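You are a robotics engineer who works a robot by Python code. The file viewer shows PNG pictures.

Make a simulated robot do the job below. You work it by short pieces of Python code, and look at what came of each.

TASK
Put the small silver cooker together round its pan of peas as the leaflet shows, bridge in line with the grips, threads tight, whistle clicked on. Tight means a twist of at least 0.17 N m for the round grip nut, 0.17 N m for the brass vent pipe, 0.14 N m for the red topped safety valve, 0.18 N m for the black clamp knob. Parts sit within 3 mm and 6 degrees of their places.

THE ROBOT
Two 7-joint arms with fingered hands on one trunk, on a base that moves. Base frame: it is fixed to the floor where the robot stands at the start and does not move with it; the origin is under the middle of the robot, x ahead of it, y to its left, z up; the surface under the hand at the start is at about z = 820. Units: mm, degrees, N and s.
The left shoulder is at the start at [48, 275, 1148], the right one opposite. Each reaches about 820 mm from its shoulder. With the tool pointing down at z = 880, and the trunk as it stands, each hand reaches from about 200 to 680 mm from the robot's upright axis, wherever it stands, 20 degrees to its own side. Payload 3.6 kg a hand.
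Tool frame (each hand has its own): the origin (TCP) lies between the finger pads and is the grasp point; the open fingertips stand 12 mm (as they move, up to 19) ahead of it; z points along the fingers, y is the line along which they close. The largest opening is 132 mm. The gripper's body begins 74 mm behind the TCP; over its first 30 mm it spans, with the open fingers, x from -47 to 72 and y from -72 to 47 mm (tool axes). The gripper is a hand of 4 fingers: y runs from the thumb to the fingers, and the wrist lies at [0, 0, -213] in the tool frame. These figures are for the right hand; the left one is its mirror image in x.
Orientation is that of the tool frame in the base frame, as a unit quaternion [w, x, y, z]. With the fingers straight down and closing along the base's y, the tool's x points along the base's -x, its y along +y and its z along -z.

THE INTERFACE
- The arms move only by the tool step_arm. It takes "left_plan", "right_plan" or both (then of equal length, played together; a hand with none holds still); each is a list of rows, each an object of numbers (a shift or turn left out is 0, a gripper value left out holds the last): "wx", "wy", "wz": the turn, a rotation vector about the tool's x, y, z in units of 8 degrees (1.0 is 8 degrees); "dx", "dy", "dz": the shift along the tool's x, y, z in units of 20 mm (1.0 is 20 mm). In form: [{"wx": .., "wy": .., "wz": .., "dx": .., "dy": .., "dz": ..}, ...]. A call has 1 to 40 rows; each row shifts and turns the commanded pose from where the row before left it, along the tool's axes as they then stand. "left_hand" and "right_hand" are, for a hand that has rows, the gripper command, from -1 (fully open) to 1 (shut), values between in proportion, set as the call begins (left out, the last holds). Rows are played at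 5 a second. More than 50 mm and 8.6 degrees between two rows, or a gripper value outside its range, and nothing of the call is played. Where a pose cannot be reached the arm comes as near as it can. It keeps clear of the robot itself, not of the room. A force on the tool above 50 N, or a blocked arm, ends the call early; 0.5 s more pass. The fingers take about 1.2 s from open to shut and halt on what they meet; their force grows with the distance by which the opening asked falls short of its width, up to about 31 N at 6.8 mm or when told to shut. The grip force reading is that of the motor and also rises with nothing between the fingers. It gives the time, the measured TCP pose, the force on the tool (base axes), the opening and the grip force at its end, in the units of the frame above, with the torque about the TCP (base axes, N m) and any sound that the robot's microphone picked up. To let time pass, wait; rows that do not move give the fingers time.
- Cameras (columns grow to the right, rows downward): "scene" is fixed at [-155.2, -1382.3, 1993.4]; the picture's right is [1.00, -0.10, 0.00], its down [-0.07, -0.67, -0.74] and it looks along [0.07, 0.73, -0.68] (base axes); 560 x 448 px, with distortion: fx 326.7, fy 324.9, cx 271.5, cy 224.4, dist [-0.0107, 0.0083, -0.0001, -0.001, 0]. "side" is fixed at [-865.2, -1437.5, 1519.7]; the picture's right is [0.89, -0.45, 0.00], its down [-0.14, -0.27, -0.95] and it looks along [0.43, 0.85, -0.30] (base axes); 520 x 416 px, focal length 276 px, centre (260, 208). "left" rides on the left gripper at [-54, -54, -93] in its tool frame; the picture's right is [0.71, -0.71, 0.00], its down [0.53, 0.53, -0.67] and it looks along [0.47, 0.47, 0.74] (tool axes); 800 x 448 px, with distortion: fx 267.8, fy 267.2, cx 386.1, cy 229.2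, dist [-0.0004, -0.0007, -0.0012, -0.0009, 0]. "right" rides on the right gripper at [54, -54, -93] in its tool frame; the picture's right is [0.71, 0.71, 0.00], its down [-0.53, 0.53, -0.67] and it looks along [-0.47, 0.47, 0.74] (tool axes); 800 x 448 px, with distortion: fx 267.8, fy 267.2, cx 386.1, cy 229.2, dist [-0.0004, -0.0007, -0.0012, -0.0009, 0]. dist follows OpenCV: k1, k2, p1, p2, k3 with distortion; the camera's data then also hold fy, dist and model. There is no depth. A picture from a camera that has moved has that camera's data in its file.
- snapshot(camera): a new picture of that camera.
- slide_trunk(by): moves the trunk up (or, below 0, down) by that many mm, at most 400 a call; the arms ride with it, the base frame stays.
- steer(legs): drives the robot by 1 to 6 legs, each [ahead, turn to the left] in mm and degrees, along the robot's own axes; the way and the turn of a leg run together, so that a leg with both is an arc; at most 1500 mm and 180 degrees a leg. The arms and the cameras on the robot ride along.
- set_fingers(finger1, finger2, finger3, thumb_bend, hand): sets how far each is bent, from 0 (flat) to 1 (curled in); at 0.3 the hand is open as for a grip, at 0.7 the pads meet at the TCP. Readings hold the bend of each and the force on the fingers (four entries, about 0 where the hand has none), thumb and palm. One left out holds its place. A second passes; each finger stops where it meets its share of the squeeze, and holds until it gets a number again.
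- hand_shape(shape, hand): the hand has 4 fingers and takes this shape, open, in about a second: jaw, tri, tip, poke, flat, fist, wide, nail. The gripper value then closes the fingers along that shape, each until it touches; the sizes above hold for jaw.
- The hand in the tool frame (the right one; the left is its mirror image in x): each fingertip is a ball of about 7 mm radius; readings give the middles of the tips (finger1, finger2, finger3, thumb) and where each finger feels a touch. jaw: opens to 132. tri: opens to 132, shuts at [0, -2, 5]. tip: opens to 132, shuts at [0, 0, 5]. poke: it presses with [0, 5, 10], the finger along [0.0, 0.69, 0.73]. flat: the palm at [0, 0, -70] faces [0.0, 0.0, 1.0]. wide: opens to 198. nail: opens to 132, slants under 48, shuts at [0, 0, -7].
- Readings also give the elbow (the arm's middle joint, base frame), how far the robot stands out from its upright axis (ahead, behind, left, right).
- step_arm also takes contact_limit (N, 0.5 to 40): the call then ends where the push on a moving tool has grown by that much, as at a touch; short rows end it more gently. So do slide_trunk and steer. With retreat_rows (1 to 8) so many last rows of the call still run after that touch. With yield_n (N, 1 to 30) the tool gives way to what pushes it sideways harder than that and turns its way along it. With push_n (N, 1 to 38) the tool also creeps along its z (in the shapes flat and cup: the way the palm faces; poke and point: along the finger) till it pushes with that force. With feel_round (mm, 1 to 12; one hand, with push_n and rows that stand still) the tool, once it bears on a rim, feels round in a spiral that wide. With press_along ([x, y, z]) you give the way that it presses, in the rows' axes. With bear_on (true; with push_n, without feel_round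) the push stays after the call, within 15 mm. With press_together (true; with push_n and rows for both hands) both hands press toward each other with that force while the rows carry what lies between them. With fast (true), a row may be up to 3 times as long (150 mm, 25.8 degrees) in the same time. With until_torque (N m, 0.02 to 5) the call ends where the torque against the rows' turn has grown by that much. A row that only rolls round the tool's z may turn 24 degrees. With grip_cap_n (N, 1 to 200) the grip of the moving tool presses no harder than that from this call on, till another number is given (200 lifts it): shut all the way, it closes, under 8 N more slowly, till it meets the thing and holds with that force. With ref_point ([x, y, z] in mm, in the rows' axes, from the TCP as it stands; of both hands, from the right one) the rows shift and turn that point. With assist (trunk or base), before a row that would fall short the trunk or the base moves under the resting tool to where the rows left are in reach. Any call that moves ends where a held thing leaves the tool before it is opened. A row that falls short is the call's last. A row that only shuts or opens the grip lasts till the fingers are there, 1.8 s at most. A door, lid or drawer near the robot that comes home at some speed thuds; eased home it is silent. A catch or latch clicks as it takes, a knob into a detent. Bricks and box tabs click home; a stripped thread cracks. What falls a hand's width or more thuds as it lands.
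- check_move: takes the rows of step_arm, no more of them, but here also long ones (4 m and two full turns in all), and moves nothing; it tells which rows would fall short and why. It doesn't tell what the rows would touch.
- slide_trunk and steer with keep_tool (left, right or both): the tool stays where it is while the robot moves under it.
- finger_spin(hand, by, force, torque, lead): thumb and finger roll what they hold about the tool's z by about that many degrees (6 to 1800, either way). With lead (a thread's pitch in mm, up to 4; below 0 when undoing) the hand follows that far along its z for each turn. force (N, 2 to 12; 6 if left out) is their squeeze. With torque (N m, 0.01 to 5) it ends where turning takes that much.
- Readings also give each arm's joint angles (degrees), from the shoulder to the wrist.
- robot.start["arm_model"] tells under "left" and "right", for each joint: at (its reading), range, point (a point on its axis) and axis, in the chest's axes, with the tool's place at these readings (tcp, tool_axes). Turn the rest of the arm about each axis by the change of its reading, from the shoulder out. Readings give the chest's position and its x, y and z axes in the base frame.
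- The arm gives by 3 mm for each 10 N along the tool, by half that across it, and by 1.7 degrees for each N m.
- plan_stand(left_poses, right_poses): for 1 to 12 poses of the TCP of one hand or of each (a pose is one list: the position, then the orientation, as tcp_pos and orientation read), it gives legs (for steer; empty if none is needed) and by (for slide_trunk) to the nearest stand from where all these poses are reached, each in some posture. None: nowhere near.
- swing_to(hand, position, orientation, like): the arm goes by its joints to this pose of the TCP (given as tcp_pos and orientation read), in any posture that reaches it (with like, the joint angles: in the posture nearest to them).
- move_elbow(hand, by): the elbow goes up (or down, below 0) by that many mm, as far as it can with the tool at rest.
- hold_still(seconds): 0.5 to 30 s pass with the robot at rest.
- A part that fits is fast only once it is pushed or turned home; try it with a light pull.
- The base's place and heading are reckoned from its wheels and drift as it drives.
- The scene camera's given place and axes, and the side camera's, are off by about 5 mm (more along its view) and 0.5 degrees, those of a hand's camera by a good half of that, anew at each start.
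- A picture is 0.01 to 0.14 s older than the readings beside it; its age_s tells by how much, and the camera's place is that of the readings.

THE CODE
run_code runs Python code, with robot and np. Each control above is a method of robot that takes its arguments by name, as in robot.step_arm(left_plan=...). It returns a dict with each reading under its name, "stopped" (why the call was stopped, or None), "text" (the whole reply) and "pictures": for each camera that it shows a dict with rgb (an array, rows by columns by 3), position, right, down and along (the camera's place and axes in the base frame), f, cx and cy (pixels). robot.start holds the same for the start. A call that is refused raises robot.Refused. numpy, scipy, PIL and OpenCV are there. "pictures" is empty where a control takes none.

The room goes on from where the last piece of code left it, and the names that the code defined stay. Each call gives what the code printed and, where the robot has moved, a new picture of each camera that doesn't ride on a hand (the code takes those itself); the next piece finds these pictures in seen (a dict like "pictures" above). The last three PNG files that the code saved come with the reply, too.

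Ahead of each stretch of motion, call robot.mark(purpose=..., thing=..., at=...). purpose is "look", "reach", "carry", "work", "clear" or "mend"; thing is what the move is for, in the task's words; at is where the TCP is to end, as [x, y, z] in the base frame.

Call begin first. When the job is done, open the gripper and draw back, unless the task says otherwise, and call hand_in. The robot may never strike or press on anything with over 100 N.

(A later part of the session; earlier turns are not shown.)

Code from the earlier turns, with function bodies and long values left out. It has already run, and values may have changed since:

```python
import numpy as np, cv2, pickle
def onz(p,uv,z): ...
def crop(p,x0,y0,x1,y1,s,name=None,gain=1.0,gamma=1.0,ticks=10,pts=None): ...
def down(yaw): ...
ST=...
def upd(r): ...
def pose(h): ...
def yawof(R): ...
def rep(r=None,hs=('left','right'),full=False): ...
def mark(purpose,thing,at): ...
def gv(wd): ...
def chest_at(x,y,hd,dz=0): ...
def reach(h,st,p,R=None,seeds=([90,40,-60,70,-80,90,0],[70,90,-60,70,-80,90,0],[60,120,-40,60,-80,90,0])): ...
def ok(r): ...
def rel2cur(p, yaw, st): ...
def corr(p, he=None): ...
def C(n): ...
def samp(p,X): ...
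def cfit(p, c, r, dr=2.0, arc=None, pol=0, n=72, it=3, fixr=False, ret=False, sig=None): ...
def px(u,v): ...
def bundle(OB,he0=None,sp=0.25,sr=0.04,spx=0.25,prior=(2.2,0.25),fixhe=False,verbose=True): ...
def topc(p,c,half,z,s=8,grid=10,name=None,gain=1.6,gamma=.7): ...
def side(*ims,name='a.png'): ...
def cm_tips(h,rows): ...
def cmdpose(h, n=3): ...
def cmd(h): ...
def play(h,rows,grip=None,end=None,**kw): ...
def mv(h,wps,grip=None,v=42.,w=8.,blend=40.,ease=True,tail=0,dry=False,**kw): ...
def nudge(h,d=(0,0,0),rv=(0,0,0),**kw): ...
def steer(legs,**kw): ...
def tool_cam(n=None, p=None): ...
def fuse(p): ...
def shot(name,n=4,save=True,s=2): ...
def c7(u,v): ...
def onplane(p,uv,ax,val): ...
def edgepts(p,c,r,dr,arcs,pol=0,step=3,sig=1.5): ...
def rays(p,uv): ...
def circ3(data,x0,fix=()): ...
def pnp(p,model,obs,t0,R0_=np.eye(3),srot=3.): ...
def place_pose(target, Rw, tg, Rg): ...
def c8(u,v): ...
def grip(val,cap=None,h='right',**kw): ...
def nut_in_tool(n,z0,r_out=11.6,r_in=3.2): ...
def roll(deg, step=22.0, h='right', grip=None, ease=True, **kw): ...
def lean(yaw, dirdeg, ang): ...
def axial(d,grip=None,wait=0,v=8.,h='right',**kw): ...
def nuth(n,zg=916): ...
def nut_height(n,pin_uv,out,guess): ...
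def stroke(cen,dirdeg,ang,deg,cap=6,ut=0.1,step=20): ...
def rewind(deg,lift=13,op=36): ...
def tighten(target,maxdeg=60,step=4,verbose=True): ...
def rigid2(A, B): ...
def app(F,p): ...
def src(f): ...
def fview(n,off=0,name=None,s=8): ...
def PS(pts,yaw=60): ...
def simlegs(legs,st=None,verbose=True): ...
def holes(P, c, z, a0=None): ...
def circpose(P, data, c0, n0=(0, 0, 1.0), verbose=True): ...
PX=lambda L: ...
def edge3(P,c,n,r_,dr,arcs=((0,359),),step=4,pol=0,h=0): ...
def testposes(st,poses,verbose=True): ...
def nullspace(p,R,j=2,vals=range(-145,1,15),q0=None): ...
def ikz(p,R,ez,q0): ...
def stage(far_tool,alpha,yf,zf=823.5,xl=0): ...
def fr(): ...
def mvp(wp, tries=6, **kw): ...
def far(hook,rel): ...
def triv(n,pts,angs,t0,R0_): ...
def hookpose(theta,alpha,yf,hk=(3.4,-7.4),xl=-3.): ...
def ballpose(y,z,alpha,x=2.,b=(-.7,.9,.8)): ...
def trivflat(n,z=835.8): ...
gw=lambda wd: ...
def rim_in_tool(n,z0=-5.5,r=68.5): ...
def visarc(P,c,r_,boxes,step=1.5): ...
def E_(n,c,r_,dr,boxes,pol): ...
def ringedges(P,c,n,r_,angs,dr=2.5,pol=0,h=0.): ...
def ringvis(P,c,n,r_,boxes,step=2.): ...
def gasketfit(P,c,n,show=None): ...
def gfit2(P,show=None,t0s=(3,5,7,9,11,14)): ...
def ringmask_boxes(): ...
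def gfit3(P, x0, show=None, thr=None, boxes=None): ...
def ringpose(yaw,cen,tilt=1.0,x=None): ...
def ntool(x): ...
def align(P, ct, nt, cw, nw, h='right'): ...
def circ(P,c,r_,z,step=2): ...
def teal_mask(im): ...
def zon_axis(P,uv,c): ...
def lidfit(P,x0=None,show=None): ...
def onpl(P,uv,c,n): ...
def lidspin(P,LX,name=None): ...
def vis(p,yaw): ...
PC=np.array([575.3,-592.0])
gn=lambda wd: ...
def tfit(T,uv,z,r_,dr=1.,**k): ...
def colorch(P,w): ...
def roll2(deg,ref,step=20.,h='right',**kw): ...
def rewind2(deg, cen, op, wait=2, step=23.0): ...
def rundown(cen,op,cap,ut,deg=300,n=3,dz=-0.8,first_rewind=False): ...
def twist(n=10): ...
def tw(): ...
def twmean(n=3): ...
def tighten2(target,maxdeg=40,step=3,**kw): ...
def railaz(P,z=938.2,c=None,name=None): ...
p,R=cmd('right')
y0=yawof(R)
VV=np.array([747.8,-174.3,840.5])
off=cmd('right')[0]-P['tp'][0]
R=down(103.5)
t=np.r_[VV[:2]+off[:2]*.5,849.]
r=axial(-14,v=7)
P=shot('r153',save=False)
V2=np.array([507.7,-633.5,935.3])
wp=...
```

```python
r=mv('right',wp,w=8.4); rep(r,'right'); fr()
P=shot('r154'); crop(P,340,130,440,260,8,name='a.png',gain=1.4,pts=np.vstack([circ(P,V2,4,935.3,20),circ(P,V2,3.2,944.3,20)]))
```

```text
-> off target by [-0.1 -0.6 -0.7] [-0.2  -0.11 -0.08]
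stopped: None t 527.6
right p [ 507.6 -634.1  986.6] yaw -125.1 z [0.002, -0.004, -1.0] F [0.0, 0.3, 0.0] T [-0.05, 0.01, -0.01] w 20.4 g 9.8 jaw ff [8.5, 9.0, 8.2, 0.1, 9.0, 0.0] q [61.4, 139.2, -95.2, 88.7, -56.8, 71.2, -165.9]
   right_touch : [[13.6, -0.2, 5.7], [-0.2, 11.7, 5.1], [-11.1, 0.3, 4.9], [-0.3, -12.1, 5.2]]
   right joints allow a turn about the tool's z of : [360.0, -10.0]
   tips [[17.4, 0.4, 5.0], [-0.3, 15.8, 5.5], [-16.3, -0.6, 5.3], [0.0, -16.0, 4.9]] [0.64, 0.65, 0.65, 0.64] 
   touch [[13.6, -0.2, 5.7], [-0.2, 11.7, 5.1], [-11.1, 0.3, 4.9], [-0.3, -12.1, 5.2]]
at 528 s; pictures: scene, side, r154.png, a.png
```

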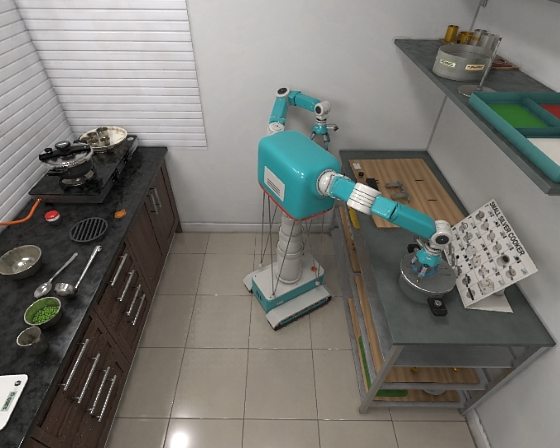

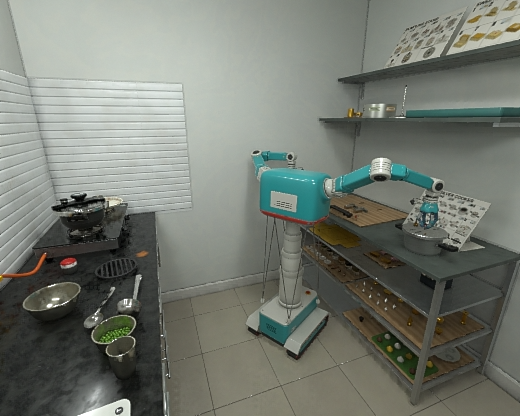

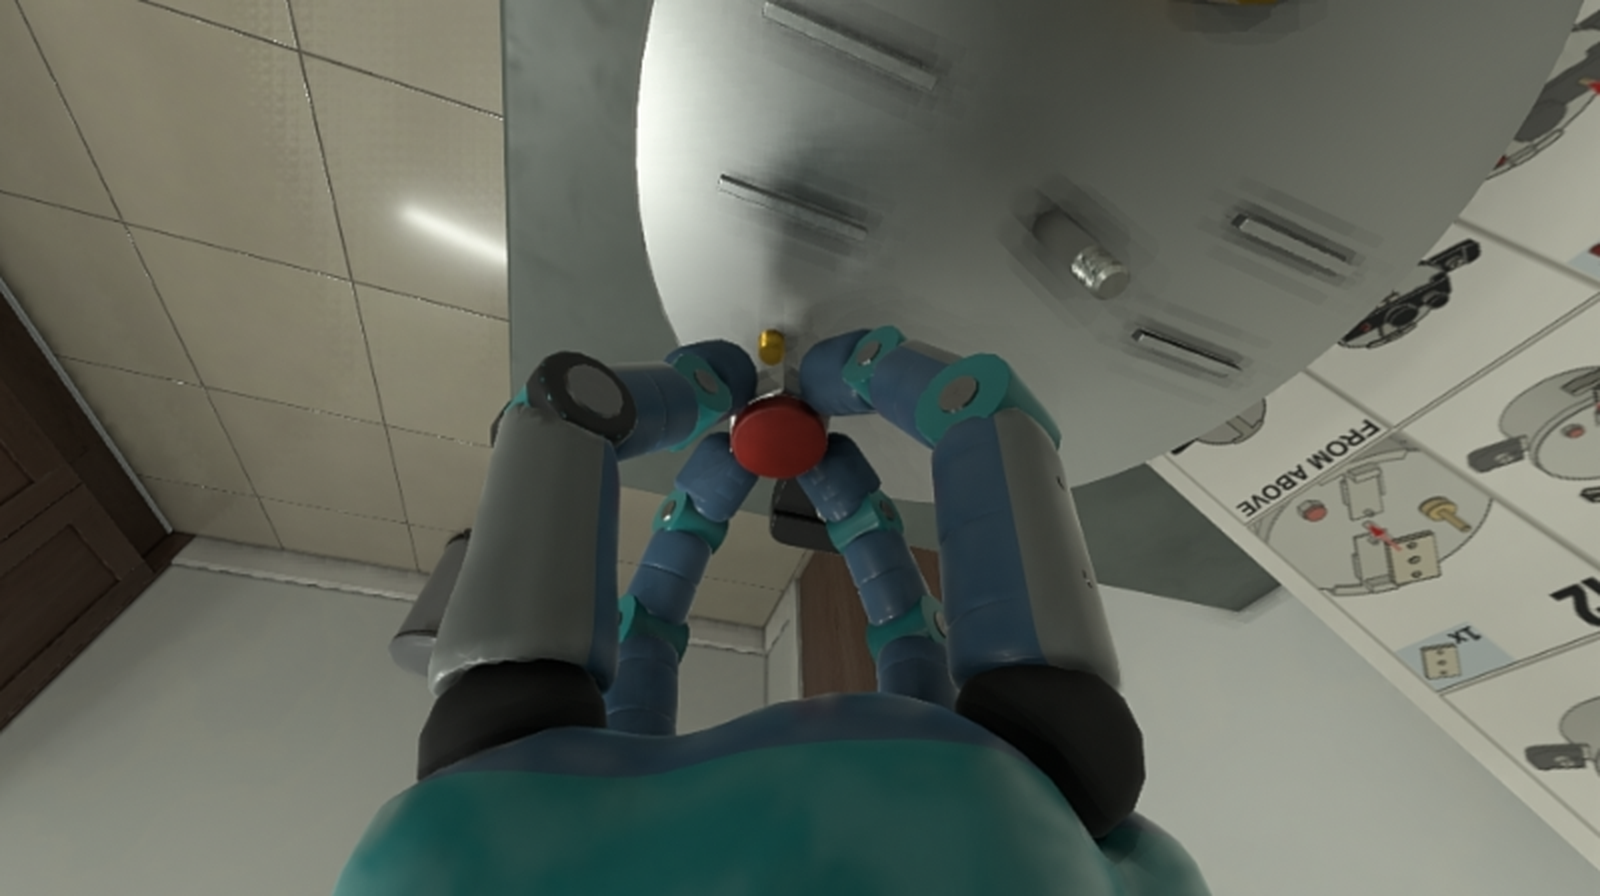

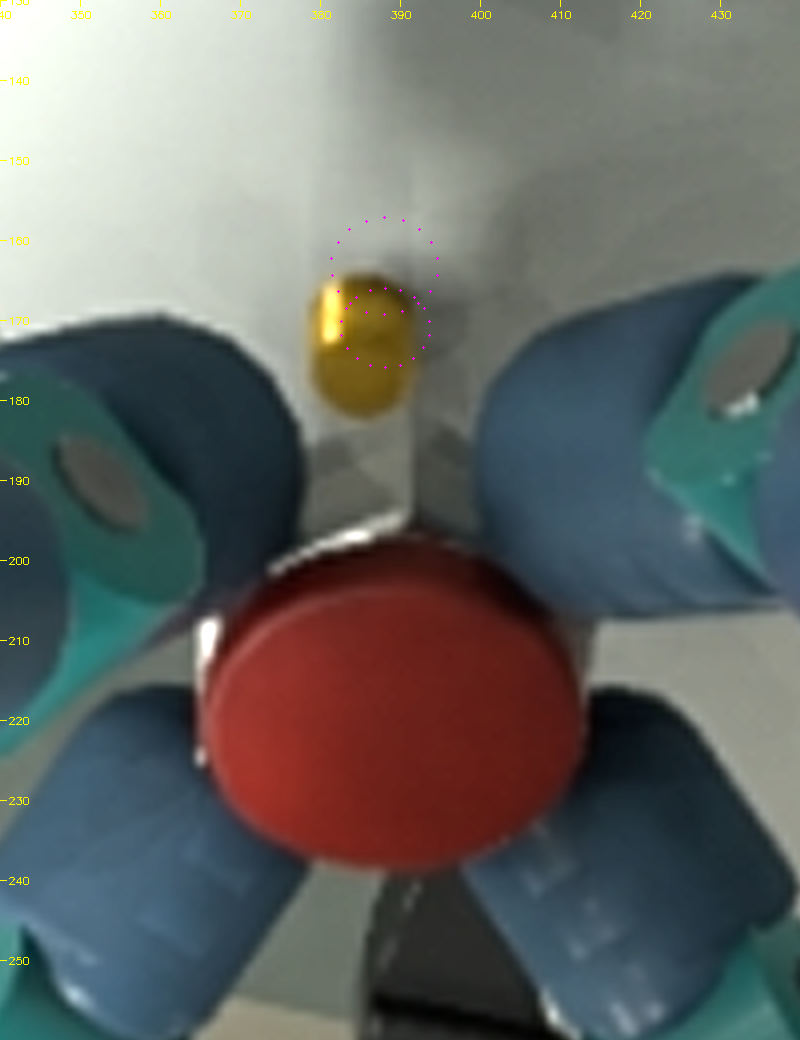

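```python
P=C('r154')
for z in (934,935,936):
    a=visarc(P,np.r_[PC,z],107.15,[(620,5,700,335),(1080,400,1260,490),(1250,260,1440,420)]); f=cfit(P,np.r_[574.9,-591.9,z],107.15,dr=4,arc=a,pol=-1)
    sb=onz(P,(385.2,170.0),z); cs=onz(P,px(1057,231),z)
    print(z,f['c'],round(f['r'],2),'stud',cs,onz(P,px(1113,283),z+36.6),'stub',sb,onz(P,(385.2,177.3),z+8),round(np.linalg.norm((sb-f['c'])[:2]),2))
T=tool_cam('r154')
for z in (-3,-2,-1): print(z,tfit(T,(389.4,220.9),z,10.7,dr=1,arc=np.arange(60,215,6.)))
print([onz(T,uv,z) for uv,z in (((391.2,194.2),1.5),((391.2,182),11.3))])
print(P['tp'][0],cmd('right')[0])
```

```text
934 [ 573.53 -592.62  934.  ] 107.57 stud [ 576.66 -593.6   934.  ] [ 573.33 -592.35  970.6 ] stub [ 506.9  -638.94  934.  ] [ 506.97 -639.26  942.  ] 81.15
935 [ 572.98 -592.38  935.  ] 106.83 stud [ 576.09 -593.35  935.  ] [ 572.61 -592.03  971.6 ] stub [ 506.81 -638.38  935.  ] [ 506.87 -638.66  943.  ] 80.59
936 [ 572.44 -592.11  936.  ] 106.1 stud [ 575.52 -593.1   936.  ] [ 571.88 -591.7   972.6 ] stub [ 506.72 -637.82  936.  ] [ 506.77 -638.07  944.  ] 80.05
-3 {'c': array([ 0.84, -0.38, -3.  ]), 'r': 10.699492040643065, 'med': 0.08106684966908428, 'n': 26, 'uv': array([388.94, 221.59])}
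-2 {'c': array([ 0.24,  0.23, -2.  ]), 'r': 10.818331059879442, 'med': 0.08251053273952991, 'n': 26, 'uv': array([388.94, 221.58])}
-1 {'c': array([-0.35,  0.83, -1.  ]), 'r': 10.93723766558769, 'med': 0.08380606767538357, 'n': 26, 'uv': array([388.94, 221.58])}
[array([ 9.76, -7.94,  1.5 ]), array([ 9.82, -7.84, 11.3 ])]
[ 507.54 -633.86  986.71] [ 507.7 -633.5  987.3]
at 528 s; pictures: none, as the robot has not moved
```

```python
V2=np.array([506.8,-638.2,934.8]); VX=np.array([0.35,0.25,11.2])
p,R=cmd('right'); off=p-P['tp'][0]
t=V2+[0,0,12]-R@VX+off; print(t)
r=mv('right',[(t+[0,0,10],R),(t,R)],v=10,blend=6); rep(r,'right')
r=mv('right',[(t-[0,0,11],R)],v=2,ease=False,contact_limit=3); rep(r,'right'); fr()
P=shot('r155',save=False); crop(P,340,130,440,260,8,name='a.png',gain=1.4); print(P['tp'][0]+P['tp'][1]@VX)
```

```text
[ 506.55 -637.99  958.59]
   -> off target by [ 0.75 -1.01 -0.19] [-0.15  0.05 -0.23]
stopped: None t 528.7
right p [ 507.3 -639.   958.4] yaw -125.2 z [-0.001, -0.003, -1.0] F [0.2, -1.0, -0.7] T [0.01, 0.0, 0.0] w 20.4 g 9.9 jaw ff [8.6, 8.9, 8.2, 0.1, 8.9, 0.1] q [61.8, 137.3, -100.1, 88.7, -56.4, 66.4, -166.7]
   right_touch : [[13.3, -0.2, 4.9], [-0.6, 11.6, 5.4], [-11.2, 0.8, 4.9], [-0.5, -11.9, 5.3]]
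   right joints allow a turn about the tool's z of : [360.0, -10.0]
   -> off target by [ 0.85 -0.31  2.71] [-0.15  0.05 -0.23]
stopped: stopped in row 6 (right hand): the force on the tool changed by as much as was asked; the commanded pose now lies on the row's line, as far along as the tool got t 530.6
right p [ 507.4 -638.3  950.3] yaw -125.2 z [-0.001, -0.003, -1.0] F [-0.6, -0.6, 2.2] T [0.05, 0.0, 0.0] w 20.5 g 10.3 jaw ff [8.7, 9.1, 9.1, 0.0, 9.6, 0.0] q [61.8, 136.8, -101.3, 89.0, -56.3, 64.9, -166.7]
   right_touch : [[12.9, 0.0, 5.2], [0.7, 11.9, 4.6], [-10.9, -0.3, 5.9], [-0.4, -12.2, 4.4]]
   right joints allow a turn about the tool's z of : [360.0, -10.0]
   stopped in row 6 (right hand) : the force on the tool changed by as much as was asked; the commanded pose now lies on the row's line, as far along as the tool got
   tips [[17.4, 0.4, 5.0], [-0.3, 15.8, 5.5], [-16.3, -0.6, 5.3], [0.0, -16.0, 4.9]] [0.64, 0.65, 0.65, 0.64] 
   touch [[12.9, 0.0, 5.2], [0.7, 11.9, 4.6], [-10.9, -0.3, 5.9], [-0.4, -12.2, 4.4]]
[ 507.36 -638.55  939.  ]
at 531 s; pictures: scene, side, a.png
```

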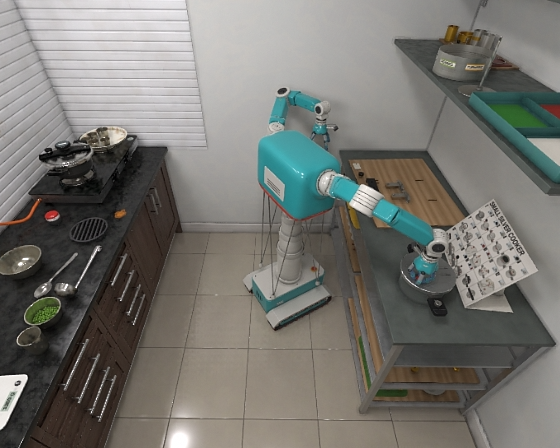

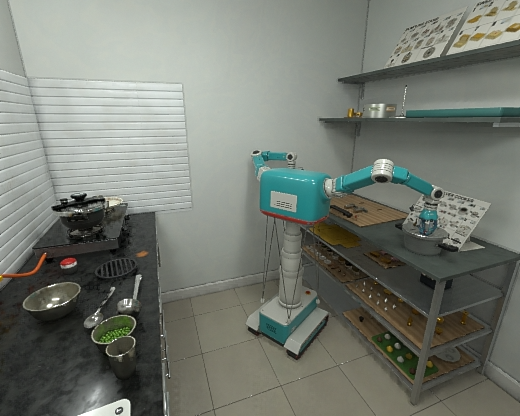

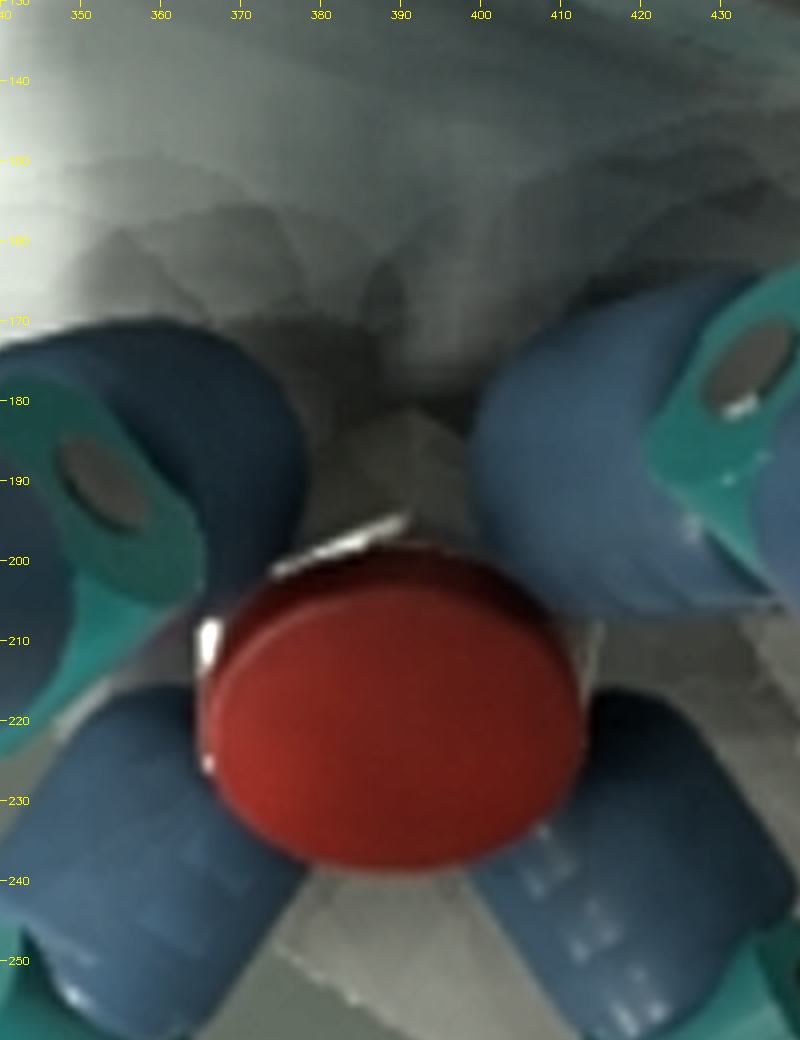

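```python
mark('work','red topped safety valve',[507,-638.3,948.5])
print(robot.check_move(right_plan=[dict(wz=20/8.)]*15)['text'][:100])
r=roll2(300,[0.35,0.25,0],push_n=2,until_torque=0.1); rep(r,'right'); fr(); print(cmd('right')[0])
r=rewind2(300,[507.0,-638.4,949.6],34)
P=shot('r156',save=False); crop(P,340,140,440,270,8,name='a.png',gain=1.4); print(P['tp'][0])
```

```text
every row is in reach
right fingertips at the last pose, as now bent (base frame): [[499.0, -623.0, 
stopped: None t 534.3
right p [ 507.2 -638.6  950.2] yaw -65.1 z [-0.001, -0.002, -1.0] F [1.7, -1.7, 0.6] T [-0.05, -0.02, 0.04] w 20.5 g 9.8 jaw ff [8.8, 9.3, 9.4, 0.1, 9.4, 0.0] q [-9.5, 138.5, -72.8, 88.6, -0.3, 48.9, 99.0]
   right_touch : [[11.0, 0.2, 4.4], [0.1, 11.4, 4.7], [-12.1, -0.1, 5.1], [-0.1, -11.4, 4.7]]
   right joints allow a turn about the tool's z of : [100.0, -310.0]
   tips [[15.5, -0.3, 4.9], [-0.3, 15.8, 5.5], [-16.3, -0.6, 5.3], [0.0, -16.0, 4.9]] [0.65, 0.65, 0.65, 0.64] 
   touch [[11.0, 0.2, 4.4], [0.1, 11.4, 4.7], [-12.1, -0.1, 5.1], [-0.1, -11.4, 4.7]]
[ 506.75 -638.42  949.5 ]
stopped: None t 538.9
right p [ 506.6 -638.1  948.4] yaw -125.0 z [-0.001, -0.003, -1.0] F [-0.4, -0.5, 0.0] T [-0.02, 0.02, 0.02] w 33.9 g 0.0 jaw ff [0.0, 0.0, 0.2, 0.1, 0.0, 0.1] q [56.6, 136.2, -99.4, 89.1, -53.0, 62.6, -168.5]
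   right joints allow a turn about the tool's z of : [360.0, -10.0]
[ 506.49 -637.74  949.01]
at 539 s; pictures: scene, side, a.png
```

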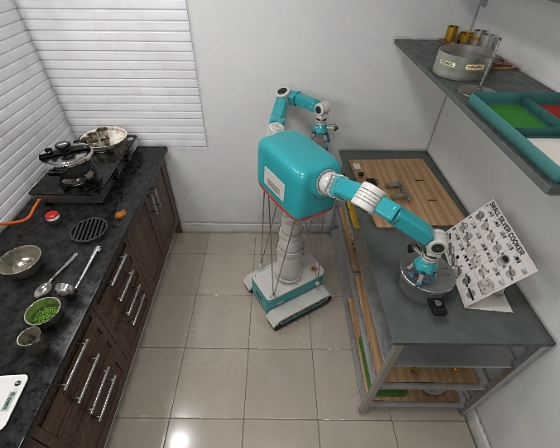

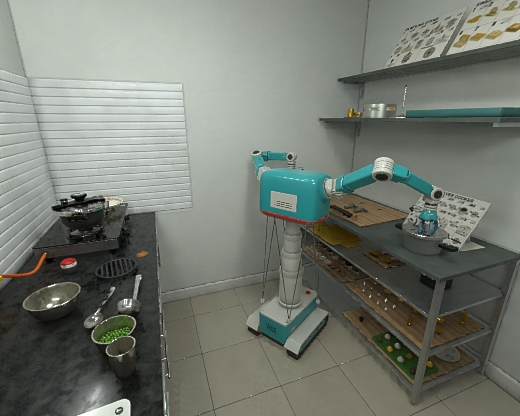

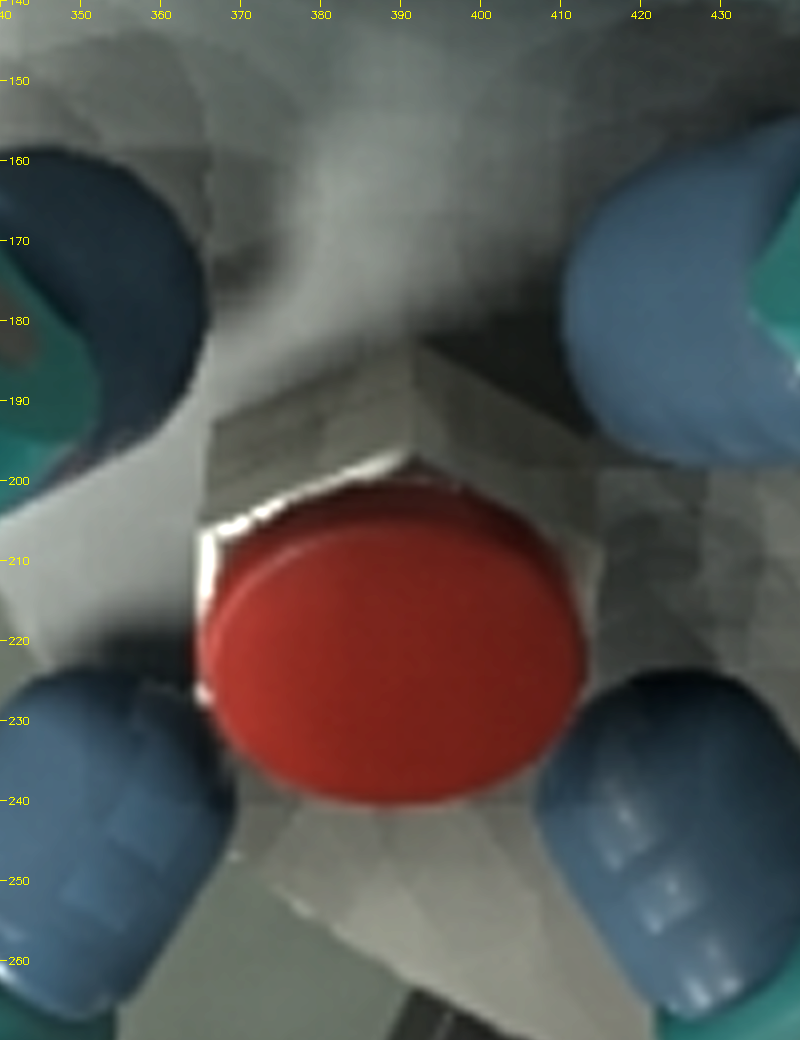

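```python
r=rundown([507.0,-638.4,949.4],34,8,0.085,n=3,dz=-0.3)
P=shot('r157',save=False); crop(P,340,140,440,270,8,name='a.png',gain=1.4); print(P['tp'][0])
```

```text
stopped: None t 540.0
right p [ 506.3 -638.   948.3] yaw -125.2 z [-0.004, -0.002, -1.0] F [0.0, 0.4, -0.2] T [0.03, 0.03, 0.05] w 20.0 g 7.7 jaw ff [4.5, 5.7, 4.4, 0.0, 6.0, 0.0] q [56.5, 136.2, -99.4, 89.1, -53.0, 62.7, -168.3]
   left_mean force : [0.02, 0.09, -0.13]
   right_mean force : [-0.07, 0.26, 0.42]
   right_touch : [[13.1, 1.1, 5.2], [-1.2, 12.1, 4.1], [-12.2, -0.9, 4.5], [1.4, -11.6, 6.2]]
   right joints allow a turn about the tool's z of : [360.0, -10.0]
   tips [[18.5, -0.3, 5.1], [-0.4, 18.7, 5.3], [-17.1, -0.7, 4.4], [0.0, -17.1, 6.5]]
stopped: None t 544.4
right p [ 507.3 -639.   948.2] yaw -65.0 z [-0.006, 0.002, -1.0] F [-0.9, -1.0, 0.1] T [-0.03, 0.04, 0.06] w 21.3 g 7.7 jaw ff [5.6, 7.2, 5.7, 0.0, 9.9, 0.0] q [-10.8, 138.5, -72.1, 88.5, 0.3, 49.0, 98.5]
   right_touch : [[12.7, 1.7, 5.0], [-0.8, 12.9, 4.2], [-11.5, -1.3, 5.3], [1.6, -13.0, 7.0]]
   right joints allow a turn about the tool's z of : [100.0, -310.0]
   turned 299.8
stopped: None t 549.7
right p [ 507.3 -638.9  948.6] yaw -125.1 z [-0.002, -0.001, -1.0] F [0.4, 0.6, 0.0] T [0.05, -0.02, 0.0] w 33.6 g 0.1 jaw ff [0.1, 0.0, 0.0, 0.0, 0.0, 0.1] q [57.3, 136.1, -99.6, 89.1, -53.6, 63.0, -167.9]
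   right joints allow a turn about the tool's z of : [360.0, -10.0]
stopped: None t 550.8
right p [ 506.8 -637.2  948.4] yaw -125.1 z [-0.003, -0.004, -1.0] F [0.6, 0.3, -0.6] T [-0.04, -0.01, -0.01] w 17.7 g 5.5 jaw ff [4.0, 4.0, 3.2, 0.1, 5.3, 0.0] q [57.3, 136.2, -99.6, 89.2, -53.6, 63.0, -167.8]
   left_mean force : [-0.16, -0.05, -0.18]
   right_mean force : [0.03, 0.57, 0.33]
   right_touch : [[13.8, -1.2, 6.2], [1.1, 13.4, 5.6], [-11.6, 1.5, 6.2], [-1.0, -11.6, 5.8]]
   right joints allow a turn about the tool's z of : [360.0, -10.0]
   tips [[18.1, -0.8, 6.3], [0.0, 18.3, 6.0], [-17.5, -0.1, 6.4], [-0.1, -17.2, 5.5]]
stopped: None t 554.5
right p [ 506.2 -637.7  949.6] yaw -65.3 z [-0.006, -0.001, -1.0] F [-1.7, 0.6, -0.9] T [0.04, 0.04, 0.01] w 18.3 g 8.0 jaw ff [9.1, 7.7, 6.1, 0.0, 8.9, 0.0] q [-10.4, 138.3, -72.2, 88.6, -0.3, 48.7, 99.2]
   right_touch : [[12.4, -0.3, 7.5], [1.1, 12.3, 5.6], [-11.7, 1.5, 5.4], [-1.3, -11.5, 6.0]]
   right joints allow a turn about the tool's z of : [100.0, -310.0]
   turned 300.2
stopped: None t 559.2
right p [ 506.5 -638.9  948.6] yaw -124.8 z [0.001, -0.002, -1.0] F [-1.5, 0.4, 0.1] T [-0.02, -0.03, 0.04] w 33.8 g 0.0 jaw ff [0.0, 0.1, 0.0, 0.0, 0.0, 0.0] q [57.2, 136.3, -99.6, 89.1, -53.3, 62.8, -168.4]
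   right joints allow a turn about the tool's z of : [360.0, -10.0]
stopped: None t 560.4
right p [ 506.4 -638.5  948.2] yaw -124.9 z [0.001, -0.002, -1.0] F [-1.0, 0.6, -0.2] T [-0.02, -0.04, 0.05] w 18.4 g 7.9 jaw ff [5.3, 7.0, 5.7, 0.0, 8.5, 0.1] q [57.1, 136.2, -99.6, 89.1, -53.3, 62.7, -168.3]
   left_mean force : [-0.16, 0.26, 0.06]
   right_mean force : [-0.31, 0.14, 0.34]
   right_touch : [[11.8, -0.2, 4.9], [-0.4, 12.0, 5.7], [-12.3, 0.1, 4.2], [-0.1, -11.9, 6.2]]
   right joints allow a turn about the tool's z of : [360.0, -10.0]
   tips [[16.1, 0.1, 5.5], [0.6, 16.2, 5.5], [-17.6, 0.5, 5.5], [0.7, -15.8, 6.0]]
stopped: stopped in row 11 (right hand): the torque grew by the amount asked; the commanded pose is now the measured one t 563.0
right p [ 507.8 -637.9  948.2] yaw 58.8 z [-0.003, 0.001, -1.0] F [-2.6, -0.2, 0.3] T [0.01, -0.01, -0.12] w 18.4 g 7.7 jaw ff [6.3, 10.7, 6.4, 0.0, 11.6, 0.0] q [21.9, 135.3, -84.8, 88.7, -28.4, 52.8, -6.1]
   right_touch : [[11.6, 0.2, 5.4], [0.4, 13.6, 7.4], [-11.3, -0.2, 5.2], [0.2, -12.9, 6.3]]
   right joints allow a turn about the tool's z of : [220.0, -180.0]
   stopped in row 11 (right hand) : the torque grew by the amount asked; the commanded pose is now the measured one
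   turned 176.3
[ 507.53 -637.96  947.46]
at 563 s; pictures: scene, side, a.png
```

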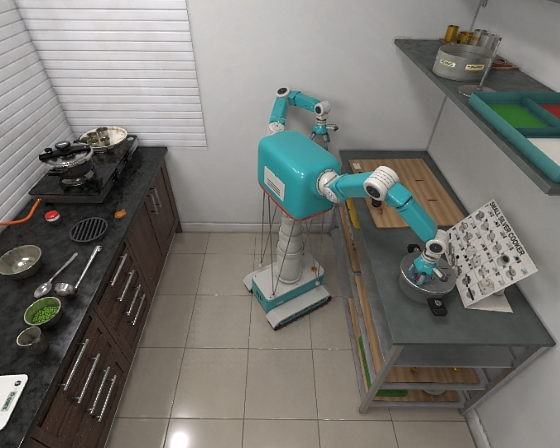

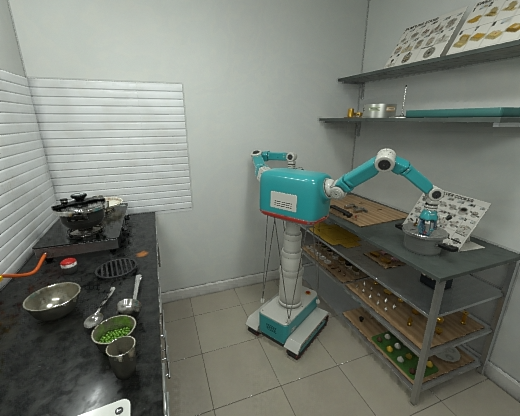

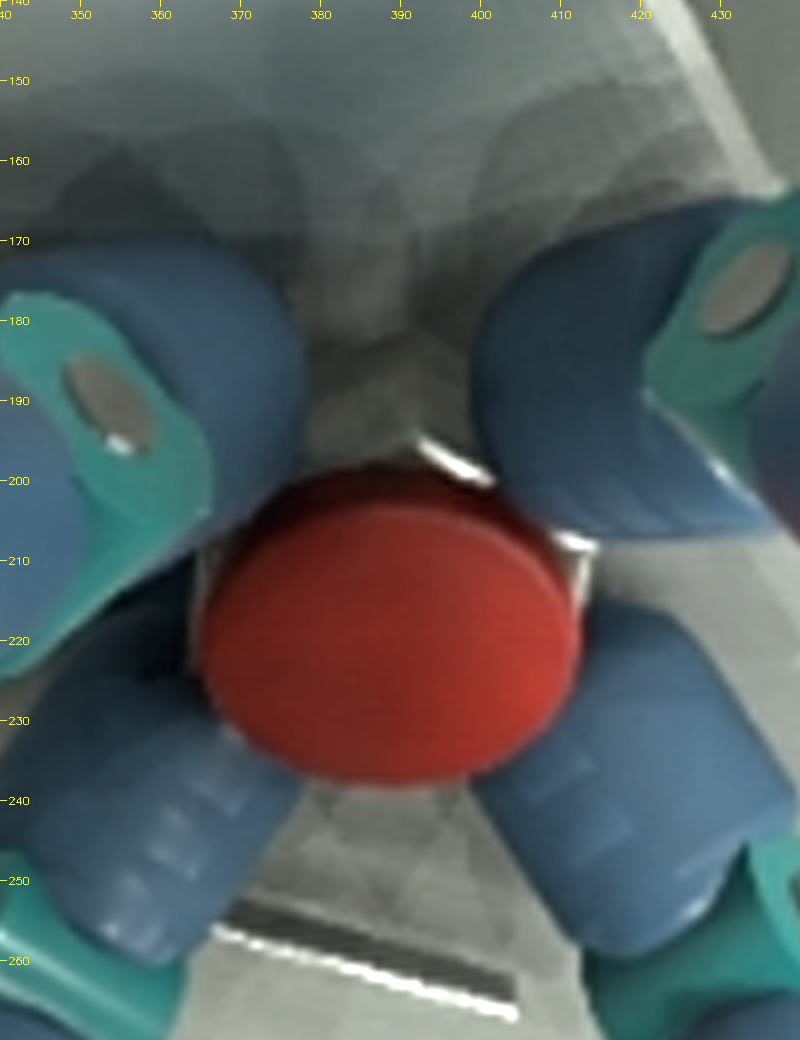

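```python
r=upd(robot.step_arm(right_plan=[dict(dx=0.)],grip_cap_n=13)); print(tw(),cmd('right')[0],ST['right_touch'])
tighten2(0.215,maxdeg=33,step=3)
P=shot('r158')
```

```text
-0.12984828550818453 [ 507.17 -638.5   947.83] [[11.3, 0.2, 5.4], [-0.4, 13.0, 6.5], [-11.8, -0.8, 5.2], [-0.2, -12.6, 7.2]]
3 yaw 56.1 twist [0.02] F [0.7, -1.6, 0.2] ff [10.5, 12.5, 10.5, 0.1, 17.6, 0.1] None []
6 yaw 53.2 twist [0.14] F [-0.3, -0.2, -0.2] ff [11.0, 13.5, 10.8, 0.0, 17.0, 0.0] None []
9 yaw 50.7 twist [0.24 0.26 0.28] F [0.9, 0.3, -1.2] ff [11.1, 13.6, 11.7, 0.0, 17.1, 0.0] None []
at 565 s; pictures: scene, side, r158.png
```

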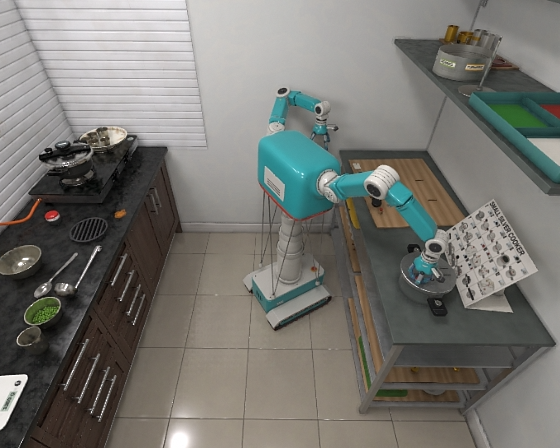

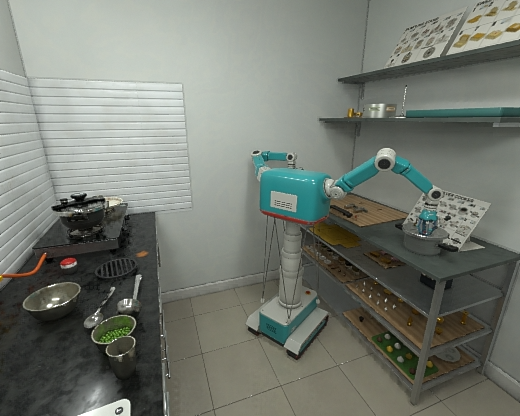

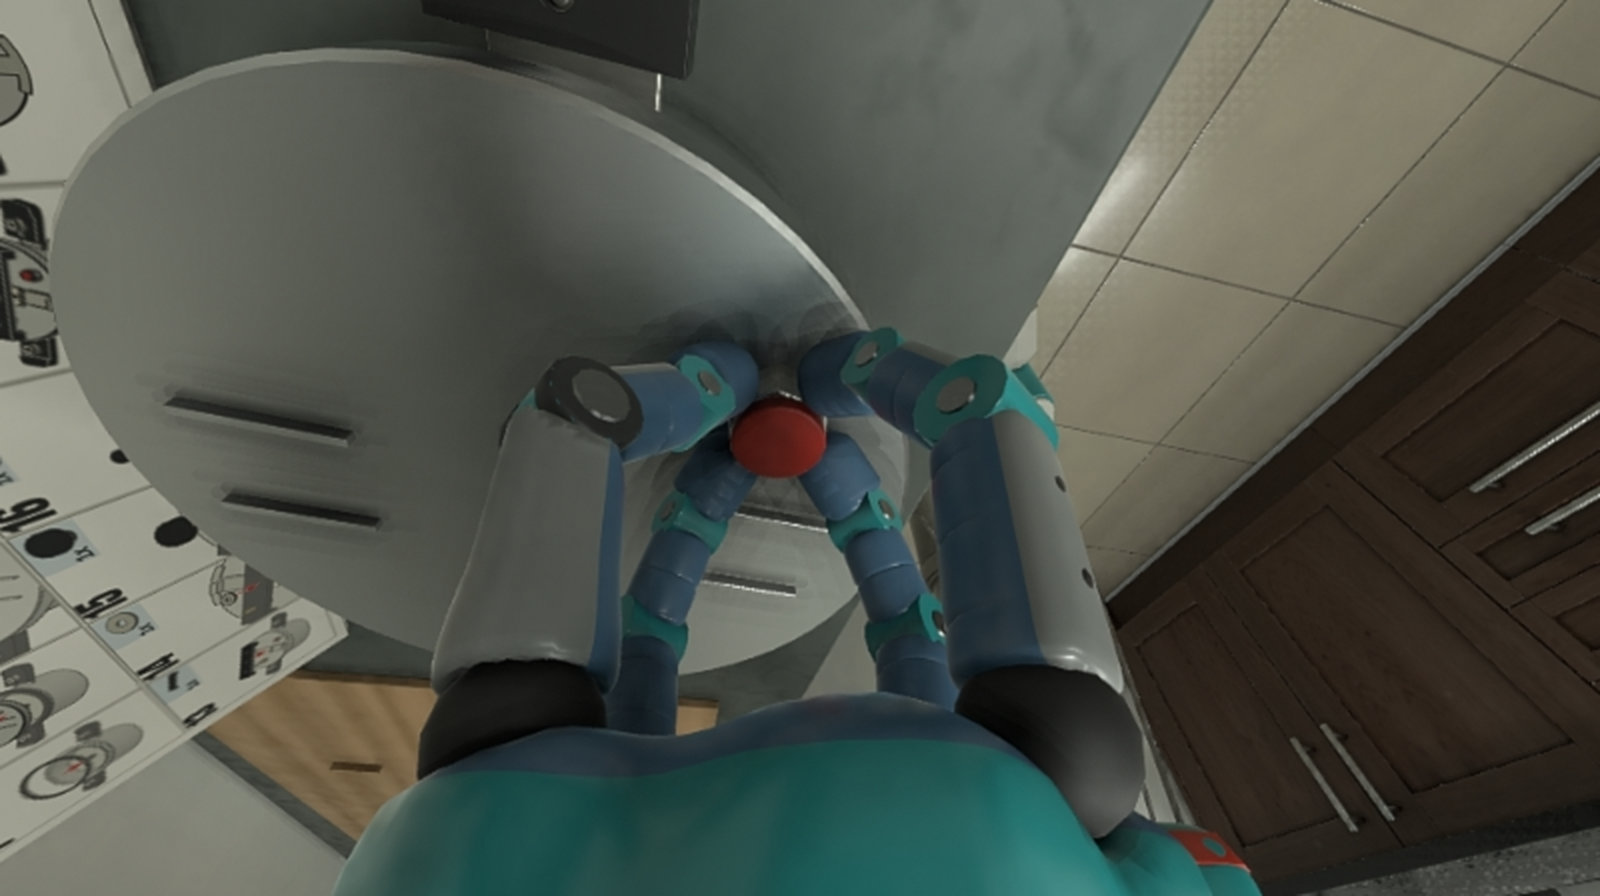

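```python
p,R=cmd('right')
r=play('right',[dict(dx=0.),dict(dx=0.),dict(dz=-2/20.)],gv(28),(p+[0,0,2],R)); rep(r,'right')
r=grip(1,13); print('zero',tw())
if min(ST['right_finger forces'][i] for i in (0,1,2,4))<9: p,R=cmd('right'); play('right',[dict(dx=0.)]*2,None,(p,R)); print(ST['right_finger forces'],ST['right_touch'])
tighten2(0.215,maxdeg=33,step=3); fr()
```

```text
stopped: None t 566.9
right p [ 506.9 -637.9  950. ] yaw 49.8 z [0.0, 0.0, -1.0] F [0.1, -0.3, 0.8] T [0.02, 0.0, -0.01] w 27.4 g 0.1 jaw ff [0.1, 0.0, 0.0, 0.1, 0.1, 0.1] q [19.7, 135.8, -83.6, 89.1, -26.8, 52.2, 1.7]
   right joints allow a turn about the tool's z of : [210.0, -190.0]
stopped: None t 567.8
right p [ 507.6 -637.8  950. ] yaw 50.1 z [0.0, 0.0, -1.0] F [-0.9, 0.0, 0.8] T [-0.03, -0.03, 0.06] w 19.3 g 14.0 jaw ff [10.7, 10.5, 10.1, 0.0, 9.8, 0.1] q [19.7, 135.7, -83.6, 89.1, -26.8, 52.2, 1.7]
   left_mean force : [-0.23, 0.04, -0.3]
   right_mean force : [-0.21, 0.38, 0.2]
   right_touch : [[12.4, 1.4, 4.8], [-1.1, 13.2, 5.6], [-11.8, -0.3, 4.5], [0.9, -12.6, 4.9]]
   right joints allow a turn about the tool's z of : [210.0, -190.0]
   tips [[16.1, -0.4, 5.0], [-0.2, 16.3, 5.2], [-16.2, -0.1, 4.8], [-0.2, -15.7, 4.5]]
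zero 0.06
3 yaw 47.3 twist [0.23 0.23 0.2 ] F [1.0, 3.2, -0.3] ff [12.4, 12.8, 13.5, 0.0, 12.1, 0.0] None []
   tips [[16.4, -0.2, 5.5], [-0.2, 16.3, 5.2], [-16.2, -0.1, 4.8], [-0.2, -15.7, 4.5]] [0.64, 0.64, 0.65, 0.64] 
   touch [[13.4, 1.0, 5.1], [-1.4, 13.5, 5.5], [-11.6, -1.0, 5.3], [1.5, -11.5, 5.2]]
at 569 s; pictures: scene, side
```

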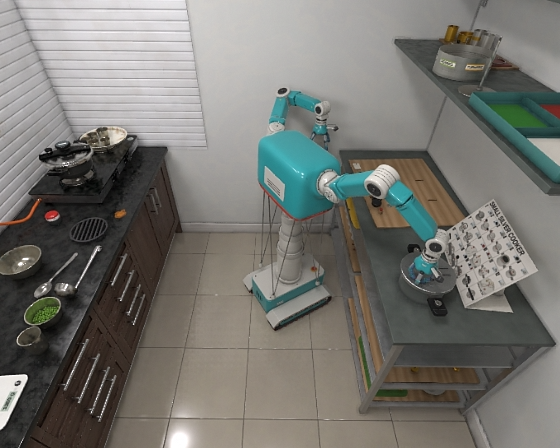

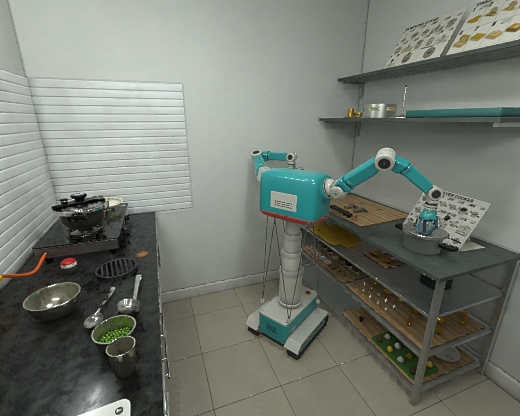

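```python
a_=crop(C('r107'),625,105,800,320,4.6,gain=1.6,gamma=.8,ticks=20); b_=crop(C('r106'),350,280,440,355,9,gain=1.6,gamma=.8)
side(a_,b_,name='a.png')
a_=crop(C('r119'),325,180,435,320,7,gain=1.6,gamma=.8); b_=crop(C('r110'),690,165,800,320,6.4,gain=1.6,gamma=.8); side(a_,b_,name='b.png')
crop(C('r128'),0,0,320,260,4.8,gain=1.6,gamma=.8,ticks=20,name='c.png')
```

```text
at 569 s; pictures: a.png, b.png, c.png
```

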